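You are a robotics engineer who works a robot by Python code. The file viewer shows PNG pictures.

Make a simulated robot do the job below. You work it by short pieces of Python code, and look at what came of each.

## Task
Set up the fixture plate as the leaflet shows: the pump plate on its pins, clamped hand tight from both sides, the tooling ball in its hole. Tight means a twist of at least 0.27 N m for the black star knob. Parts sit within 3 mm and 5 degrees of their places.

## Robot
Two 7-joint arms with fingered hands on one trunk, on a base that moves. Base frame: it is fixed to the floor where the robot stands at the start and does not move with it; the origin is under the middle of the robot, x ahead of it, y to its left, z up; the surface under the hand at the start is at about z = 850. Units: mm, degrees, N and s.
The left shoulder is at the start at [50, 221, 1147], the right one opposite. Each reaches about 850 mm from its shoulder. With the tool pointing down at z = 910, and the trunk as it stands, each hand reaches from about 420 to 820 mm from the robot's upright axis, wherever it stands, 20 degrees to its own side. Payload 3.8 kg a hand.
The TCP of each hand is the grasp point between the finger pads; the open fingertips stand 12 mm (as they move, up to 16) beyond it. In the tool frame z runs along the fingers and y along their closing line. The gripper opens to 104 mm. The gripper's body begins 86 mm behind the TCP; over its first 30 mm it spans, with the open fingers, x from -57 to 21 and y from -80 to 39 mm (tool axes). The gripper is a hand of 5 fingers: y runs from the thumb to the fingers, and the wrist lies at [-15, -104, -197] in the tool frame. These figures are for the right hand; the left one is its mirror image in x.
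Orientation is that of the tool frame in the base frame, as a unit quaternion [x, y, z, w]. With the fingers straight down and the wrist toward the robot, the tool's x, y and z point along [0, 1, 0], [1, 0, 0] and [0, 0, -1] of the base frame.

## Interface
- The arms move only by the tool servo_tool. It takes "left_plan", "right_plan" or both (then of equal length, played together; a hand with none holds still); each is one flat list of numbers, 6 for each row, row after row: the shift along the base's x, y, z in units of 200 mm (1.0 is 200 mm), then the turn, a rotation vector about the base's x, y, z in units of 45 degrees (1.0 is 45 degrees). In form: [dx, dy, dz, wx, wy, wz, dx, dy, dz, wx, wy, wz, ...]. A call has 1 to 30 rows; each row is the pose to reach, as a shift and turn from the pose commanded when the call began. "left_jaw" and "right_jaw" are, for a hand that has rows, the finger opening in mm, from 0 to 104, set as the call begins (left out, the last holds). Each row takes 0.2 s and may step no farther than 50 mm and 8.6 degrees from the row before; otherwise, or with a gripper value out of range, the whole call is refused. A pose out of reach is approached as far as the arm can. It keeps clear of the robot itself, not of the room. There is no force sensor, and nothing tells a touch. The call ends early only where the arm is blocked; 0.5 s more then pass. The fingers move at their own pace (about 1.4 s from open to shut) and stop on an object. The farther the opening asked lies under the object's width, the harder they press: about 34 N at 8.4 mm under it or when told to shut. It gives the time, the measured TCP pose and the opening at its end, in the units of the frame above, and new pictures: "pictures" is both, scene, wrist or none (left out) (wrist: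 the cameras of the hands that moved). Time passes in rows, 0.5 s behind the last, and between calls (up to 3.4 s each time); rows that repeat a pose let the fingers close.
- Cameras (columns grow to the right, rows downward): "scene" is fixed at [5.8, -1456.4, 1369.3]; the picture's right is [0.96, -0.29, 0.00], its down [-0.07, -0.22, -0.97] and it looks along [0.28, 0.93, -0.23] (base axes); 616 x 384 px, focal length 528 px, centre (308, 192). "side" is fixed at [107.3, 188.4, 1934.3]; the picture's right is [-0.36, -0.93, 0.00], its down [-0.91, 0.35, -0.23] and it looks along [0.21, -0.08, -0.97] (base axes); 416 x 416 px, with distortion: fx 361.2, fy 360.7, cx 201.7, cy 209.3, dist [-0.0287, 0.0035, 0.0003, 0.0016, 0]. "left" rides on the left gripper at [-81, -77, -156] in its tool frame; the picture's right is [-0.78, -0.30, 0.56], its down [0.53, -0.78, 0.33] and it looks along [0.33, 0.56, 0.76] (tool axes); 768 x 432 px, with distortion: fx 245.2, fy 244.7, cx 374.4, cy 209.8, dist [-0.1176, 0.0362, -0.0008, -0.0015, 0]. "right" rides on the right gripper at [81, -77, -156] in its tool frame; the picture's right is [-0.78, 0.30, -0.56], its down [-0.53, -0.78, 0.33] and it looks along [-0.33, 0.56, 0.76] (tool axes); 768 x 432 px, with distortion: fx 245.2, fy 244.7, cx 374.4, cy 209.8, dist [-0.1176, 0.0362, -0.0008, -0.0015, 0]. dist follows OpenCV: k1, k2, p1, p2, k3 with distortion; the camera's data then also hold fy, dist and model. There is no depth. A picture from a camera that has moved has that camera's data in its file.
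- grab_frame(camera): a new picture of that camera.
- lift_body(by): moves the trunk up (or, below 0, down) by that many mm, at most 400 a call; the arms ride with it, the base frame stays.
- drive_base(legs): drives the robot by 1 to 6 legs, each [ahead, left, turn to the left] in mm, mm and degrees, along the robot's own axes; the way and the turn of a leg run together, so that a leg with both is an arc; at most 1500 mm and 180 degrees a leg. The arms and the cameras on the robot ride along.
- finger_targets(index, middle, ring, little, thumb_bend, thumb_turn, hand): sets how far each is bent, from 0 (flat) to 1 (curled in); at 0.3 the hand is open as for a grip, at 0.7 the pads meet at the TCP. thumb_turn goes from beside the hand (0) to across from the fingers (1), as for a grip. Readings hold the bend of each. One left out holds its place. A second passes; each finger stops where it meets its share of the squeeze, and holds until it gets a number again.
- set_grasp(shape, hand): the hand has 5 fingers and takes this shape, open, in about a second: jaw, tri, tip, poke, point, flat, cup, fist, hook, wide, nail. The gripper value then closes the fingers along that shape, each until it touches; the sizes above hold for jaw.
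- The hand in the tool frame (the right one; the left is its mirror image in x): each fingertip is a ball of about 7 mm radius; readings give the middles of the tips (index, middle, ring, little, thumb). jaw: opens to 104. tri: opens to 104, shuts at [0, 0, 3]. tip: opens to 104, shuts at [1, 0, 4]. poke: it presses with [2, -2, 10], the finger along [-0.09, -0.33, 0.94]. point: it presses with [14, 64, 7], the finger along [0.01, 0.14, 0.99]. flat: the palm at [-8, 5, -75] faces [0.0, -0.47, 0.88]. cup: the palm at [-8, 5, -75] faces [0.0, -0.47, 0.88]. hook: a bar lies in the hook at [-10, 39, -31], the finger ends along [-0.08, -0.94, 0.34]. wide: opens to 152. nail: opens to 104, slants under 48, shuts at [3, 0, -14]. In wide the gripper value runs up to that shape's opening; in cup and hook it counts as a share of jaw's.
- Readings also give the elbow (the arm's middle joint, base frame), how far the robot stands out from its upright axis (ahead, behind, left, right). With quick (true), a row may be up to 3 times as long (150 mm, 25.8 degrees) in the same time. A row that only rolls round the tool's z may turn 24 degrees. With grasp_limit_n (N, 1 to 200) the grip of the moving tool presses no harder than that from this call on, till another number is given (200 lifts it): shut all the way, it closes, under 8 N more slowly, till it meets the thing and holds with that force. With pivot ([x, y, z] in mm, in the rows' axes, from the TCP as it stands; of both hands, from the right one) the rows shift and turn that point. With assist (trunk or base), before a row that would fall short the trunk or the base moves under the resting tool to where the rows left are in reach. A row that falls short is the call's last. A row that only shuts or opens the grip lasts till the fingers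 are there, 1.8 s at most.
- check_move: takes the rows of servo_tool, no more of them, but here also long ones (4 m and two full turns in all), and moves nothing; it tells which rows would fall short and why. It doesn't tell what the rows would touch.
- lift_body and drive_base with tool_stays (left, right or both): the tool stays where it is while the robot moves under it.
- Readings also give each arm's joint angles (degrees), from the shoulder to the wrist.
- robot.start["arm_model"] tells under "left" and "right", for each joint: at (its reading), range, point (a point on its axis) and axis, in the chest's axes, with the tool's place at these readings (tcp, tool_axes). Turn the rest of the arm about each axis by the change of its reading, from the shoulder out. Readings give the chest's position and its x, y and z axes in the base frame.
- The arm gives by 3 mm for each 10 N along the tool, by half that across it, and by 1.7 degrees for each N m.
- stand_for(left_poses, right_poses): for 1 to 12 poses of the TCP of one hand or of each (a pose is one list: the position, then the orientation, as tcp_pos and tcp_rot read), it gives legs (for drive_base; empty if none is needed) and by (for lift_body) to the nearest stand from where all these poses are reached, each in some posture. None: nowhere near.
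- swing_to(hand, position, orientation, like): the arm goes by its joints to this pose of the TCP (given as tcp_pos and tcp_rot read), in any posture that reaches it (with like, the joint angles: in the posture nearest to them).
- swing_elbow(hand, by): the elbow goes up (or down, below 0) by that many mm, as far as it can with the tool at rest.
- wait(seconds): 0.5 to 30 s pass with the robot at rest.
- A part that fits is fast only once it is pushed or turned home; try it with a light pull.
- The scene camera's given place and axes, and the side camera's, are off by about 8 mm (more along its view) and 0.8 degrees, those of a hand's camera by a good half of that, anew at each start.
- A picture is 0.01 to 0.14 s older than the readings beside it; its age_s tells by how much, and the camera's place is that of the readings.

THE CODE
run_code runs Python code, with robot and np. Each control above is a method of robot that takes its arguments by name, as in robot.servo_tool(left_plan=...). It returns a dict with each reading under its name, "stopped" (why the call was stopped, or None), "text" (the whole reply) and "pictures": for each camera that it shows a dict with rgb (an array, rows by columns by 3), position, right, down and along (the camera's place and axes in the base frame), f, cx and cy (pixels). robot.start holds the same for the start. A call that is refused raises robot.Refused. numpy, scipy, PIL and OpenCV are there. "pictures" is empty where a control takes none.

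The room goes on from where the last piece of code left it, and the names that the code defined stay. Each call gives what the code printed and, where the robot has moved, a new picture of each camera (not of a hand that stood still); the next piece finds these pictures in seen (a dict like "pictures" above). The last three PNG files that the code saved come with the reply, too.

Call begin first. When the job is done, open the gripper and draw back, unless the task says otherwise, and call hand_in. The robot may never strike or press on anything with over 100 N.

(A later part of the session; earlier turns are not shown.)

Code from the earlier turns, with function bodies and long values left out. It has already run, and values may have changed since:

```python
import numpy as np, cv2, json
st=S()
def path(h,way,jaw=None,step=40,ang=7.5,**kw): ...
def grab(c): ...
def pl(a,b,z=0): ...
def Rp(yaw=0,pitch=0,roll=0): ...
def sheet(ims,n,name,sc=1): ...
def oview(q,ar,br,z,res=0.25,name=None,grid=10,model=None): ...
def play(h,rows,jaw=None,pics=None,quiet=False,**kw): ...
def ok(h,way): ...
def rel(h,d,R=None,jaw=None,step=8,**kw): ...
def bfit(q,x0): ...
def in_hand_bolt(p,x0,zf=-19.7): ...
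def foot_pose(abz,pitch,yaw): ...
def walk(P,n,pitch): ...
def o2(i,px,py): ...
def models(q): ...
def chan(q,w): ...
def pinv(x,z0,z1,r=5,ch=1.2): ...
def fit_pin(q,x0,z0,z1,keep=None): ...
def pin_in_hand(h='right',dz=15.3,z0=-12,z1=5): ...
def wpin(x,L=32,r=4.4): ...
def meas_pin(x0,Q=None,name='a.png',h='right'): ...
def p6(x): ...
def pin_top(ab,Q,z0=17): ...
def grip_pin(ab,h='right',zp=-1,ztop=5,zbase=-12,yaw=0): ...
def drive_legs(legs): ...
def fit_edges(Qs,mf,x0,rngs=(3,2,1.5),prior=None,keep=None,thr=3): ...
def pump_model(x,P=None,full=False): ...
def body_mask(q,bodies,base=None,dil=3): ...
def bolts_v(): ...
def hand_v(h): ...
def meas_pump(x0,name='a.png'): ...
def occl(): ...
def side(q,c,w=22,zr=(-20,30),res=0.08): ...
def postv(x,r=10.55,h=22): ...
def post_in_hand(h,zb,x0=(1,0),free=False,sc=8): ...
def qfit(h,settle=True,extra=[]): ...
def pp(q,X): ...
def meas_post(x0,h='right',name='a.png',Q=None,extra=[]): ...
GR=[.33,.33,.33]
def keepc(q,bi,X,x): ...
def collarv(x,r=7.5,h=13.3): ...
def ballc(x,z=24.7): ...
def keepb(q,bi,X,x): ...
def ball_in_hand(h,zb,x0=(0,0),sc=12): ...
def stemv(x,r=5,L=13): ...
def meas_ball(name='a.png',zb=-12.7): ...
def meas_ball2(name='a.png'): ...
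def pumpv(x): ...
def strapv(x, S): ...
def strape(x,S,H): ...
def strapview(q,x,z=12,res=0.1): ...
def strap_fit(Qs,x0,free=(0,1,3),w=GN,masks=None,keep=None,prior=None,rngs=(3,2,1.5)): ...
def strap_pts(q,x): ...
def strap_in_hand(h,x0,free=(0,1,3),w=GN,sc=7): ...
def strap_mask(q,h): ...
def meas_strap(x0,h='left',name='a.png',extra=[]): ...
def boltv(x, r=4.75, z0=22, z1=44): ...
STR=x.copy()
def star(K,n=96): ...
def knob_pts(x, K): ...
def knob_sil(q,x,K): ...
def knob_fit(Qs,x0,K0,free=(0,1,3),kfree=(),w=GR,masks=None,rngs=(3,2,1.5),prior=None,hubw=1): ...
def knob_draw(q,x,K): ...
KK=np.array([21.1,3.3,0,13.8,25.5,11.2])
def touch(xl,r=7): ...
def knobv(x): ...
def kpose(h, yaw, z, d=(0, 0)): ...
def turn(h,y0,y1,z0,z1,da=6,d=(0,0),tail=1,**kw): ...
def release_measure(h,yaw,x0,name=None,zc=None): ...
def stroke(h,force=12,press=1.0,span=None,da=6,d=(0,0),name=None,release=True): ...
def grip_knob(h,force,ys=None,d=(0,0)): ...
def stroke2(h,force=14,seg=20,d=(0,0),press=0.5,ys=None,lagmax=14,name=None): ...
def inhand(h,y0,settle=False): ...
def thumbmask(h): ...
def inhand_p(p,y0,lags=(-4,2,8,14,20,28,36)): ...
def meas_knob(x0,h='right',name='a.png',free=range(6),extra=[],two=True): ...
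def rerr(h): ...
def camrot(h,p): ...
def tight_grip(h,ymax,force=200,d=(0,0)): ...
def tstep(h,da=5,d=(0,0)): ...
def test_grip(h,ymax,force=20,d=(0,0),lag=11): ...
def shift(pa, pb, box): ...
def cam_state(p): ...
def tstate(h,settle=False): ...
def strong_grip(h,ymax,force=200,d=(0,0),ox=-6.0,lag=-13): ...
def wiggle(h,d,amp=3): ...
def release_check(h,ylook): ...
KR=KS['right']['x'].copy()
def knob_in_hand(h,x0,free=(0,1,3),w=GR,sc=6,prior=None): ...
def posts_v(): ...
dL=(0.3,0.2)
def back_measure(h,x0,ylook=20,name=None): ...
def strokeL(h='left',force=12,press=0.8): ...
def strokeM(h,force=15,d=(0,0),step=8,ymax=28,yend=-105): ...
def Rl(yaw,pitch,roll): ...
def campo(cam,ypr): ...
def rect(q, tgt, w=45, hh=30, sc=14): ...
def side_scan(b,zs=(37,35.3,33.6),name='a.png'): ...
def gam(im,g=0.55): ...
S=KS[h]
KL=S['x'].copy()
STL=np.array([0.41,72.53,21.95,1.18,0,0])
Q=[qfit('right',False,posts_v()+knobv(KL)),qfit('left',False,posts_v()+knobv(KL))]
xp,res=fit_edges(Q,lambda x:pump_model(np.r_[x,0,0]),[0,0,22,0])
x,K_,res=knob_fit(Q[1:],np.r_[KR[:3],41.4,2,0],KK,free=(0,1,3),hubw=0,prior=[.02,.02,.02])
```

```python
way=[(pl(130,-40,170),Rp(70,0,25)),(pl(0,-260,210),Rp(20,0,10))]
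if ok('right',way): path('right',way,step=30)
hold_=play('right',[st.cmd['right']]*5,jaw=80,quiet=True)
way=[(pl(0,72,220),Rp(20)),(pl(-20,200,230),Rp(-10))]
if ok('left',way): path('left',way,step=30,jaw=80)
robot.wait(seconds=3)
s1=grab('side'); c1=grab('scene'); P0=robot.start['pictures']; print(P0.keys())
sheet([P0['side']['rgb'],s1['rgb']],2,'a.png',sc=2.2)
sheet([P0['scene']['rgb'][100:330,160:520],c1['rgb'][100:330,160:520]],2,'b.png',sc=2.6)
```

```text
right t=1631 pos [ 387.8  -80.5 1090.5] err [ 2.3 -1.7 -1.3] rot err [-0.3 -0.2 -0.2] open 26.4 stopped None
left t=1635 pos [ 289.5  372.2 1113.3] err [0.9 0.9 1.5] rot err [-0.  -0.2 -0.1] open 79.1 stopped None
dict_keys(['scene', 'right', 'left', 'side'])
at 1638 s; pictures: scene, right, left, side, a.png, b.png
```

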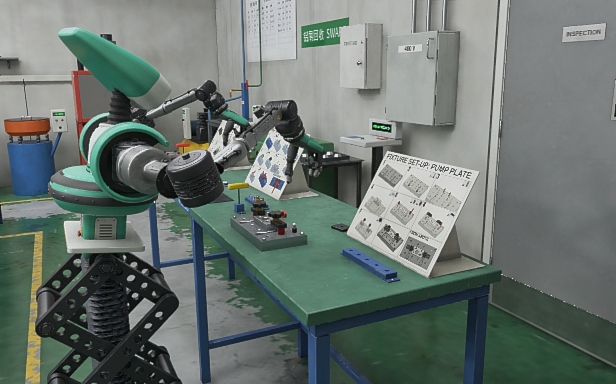

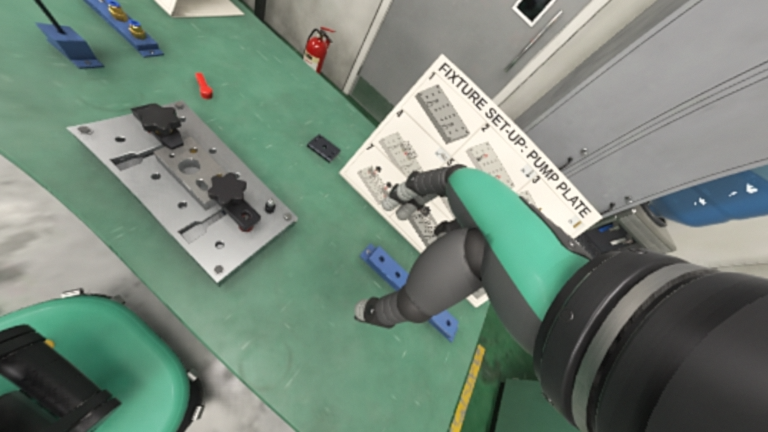

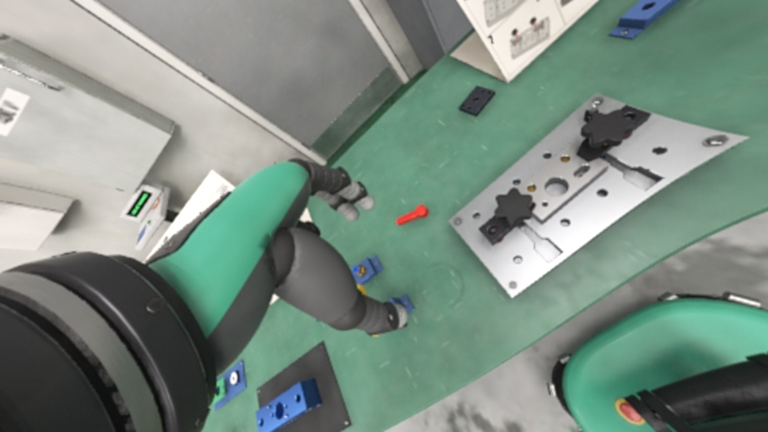

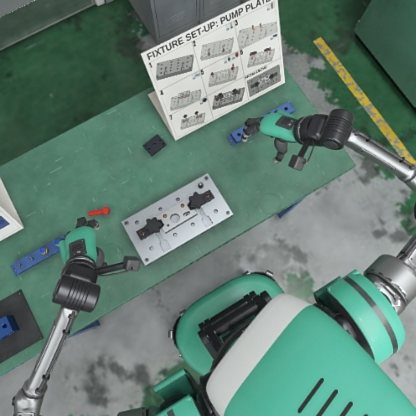

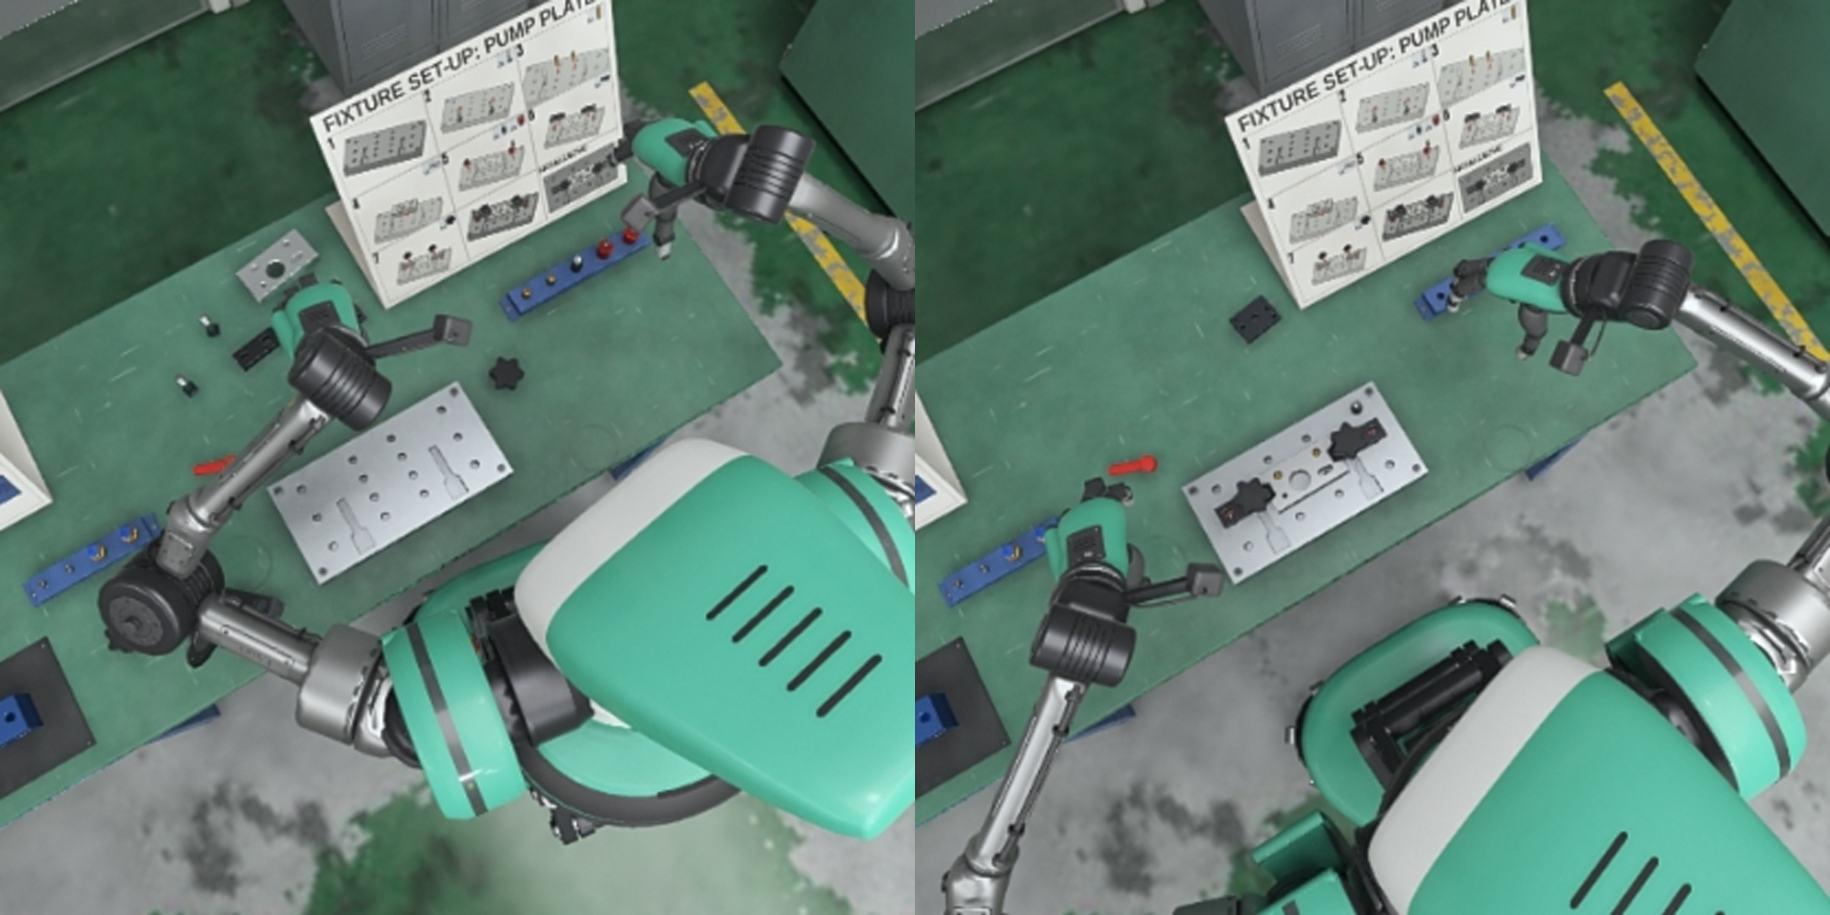

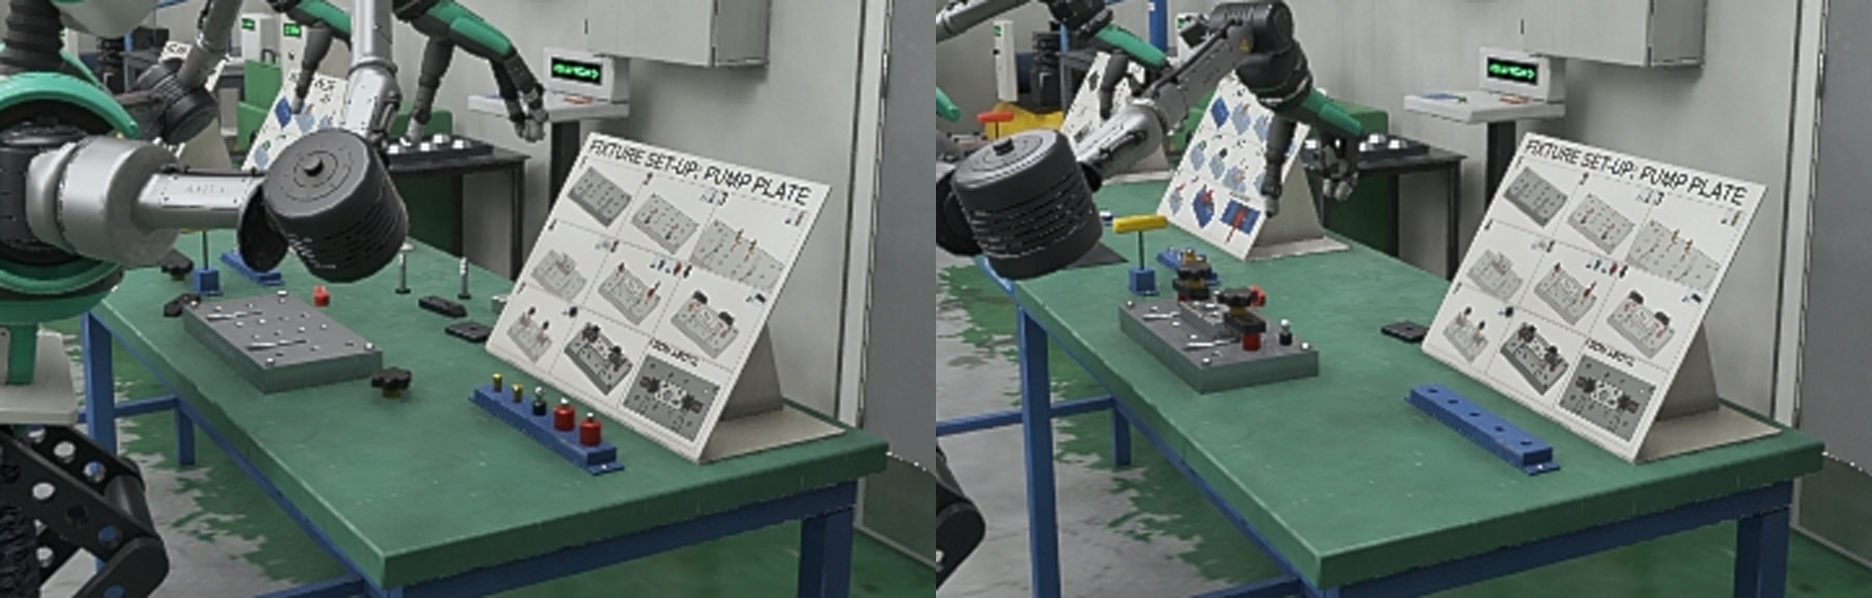

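Request:
hand_in()

```text
Handed in.
```

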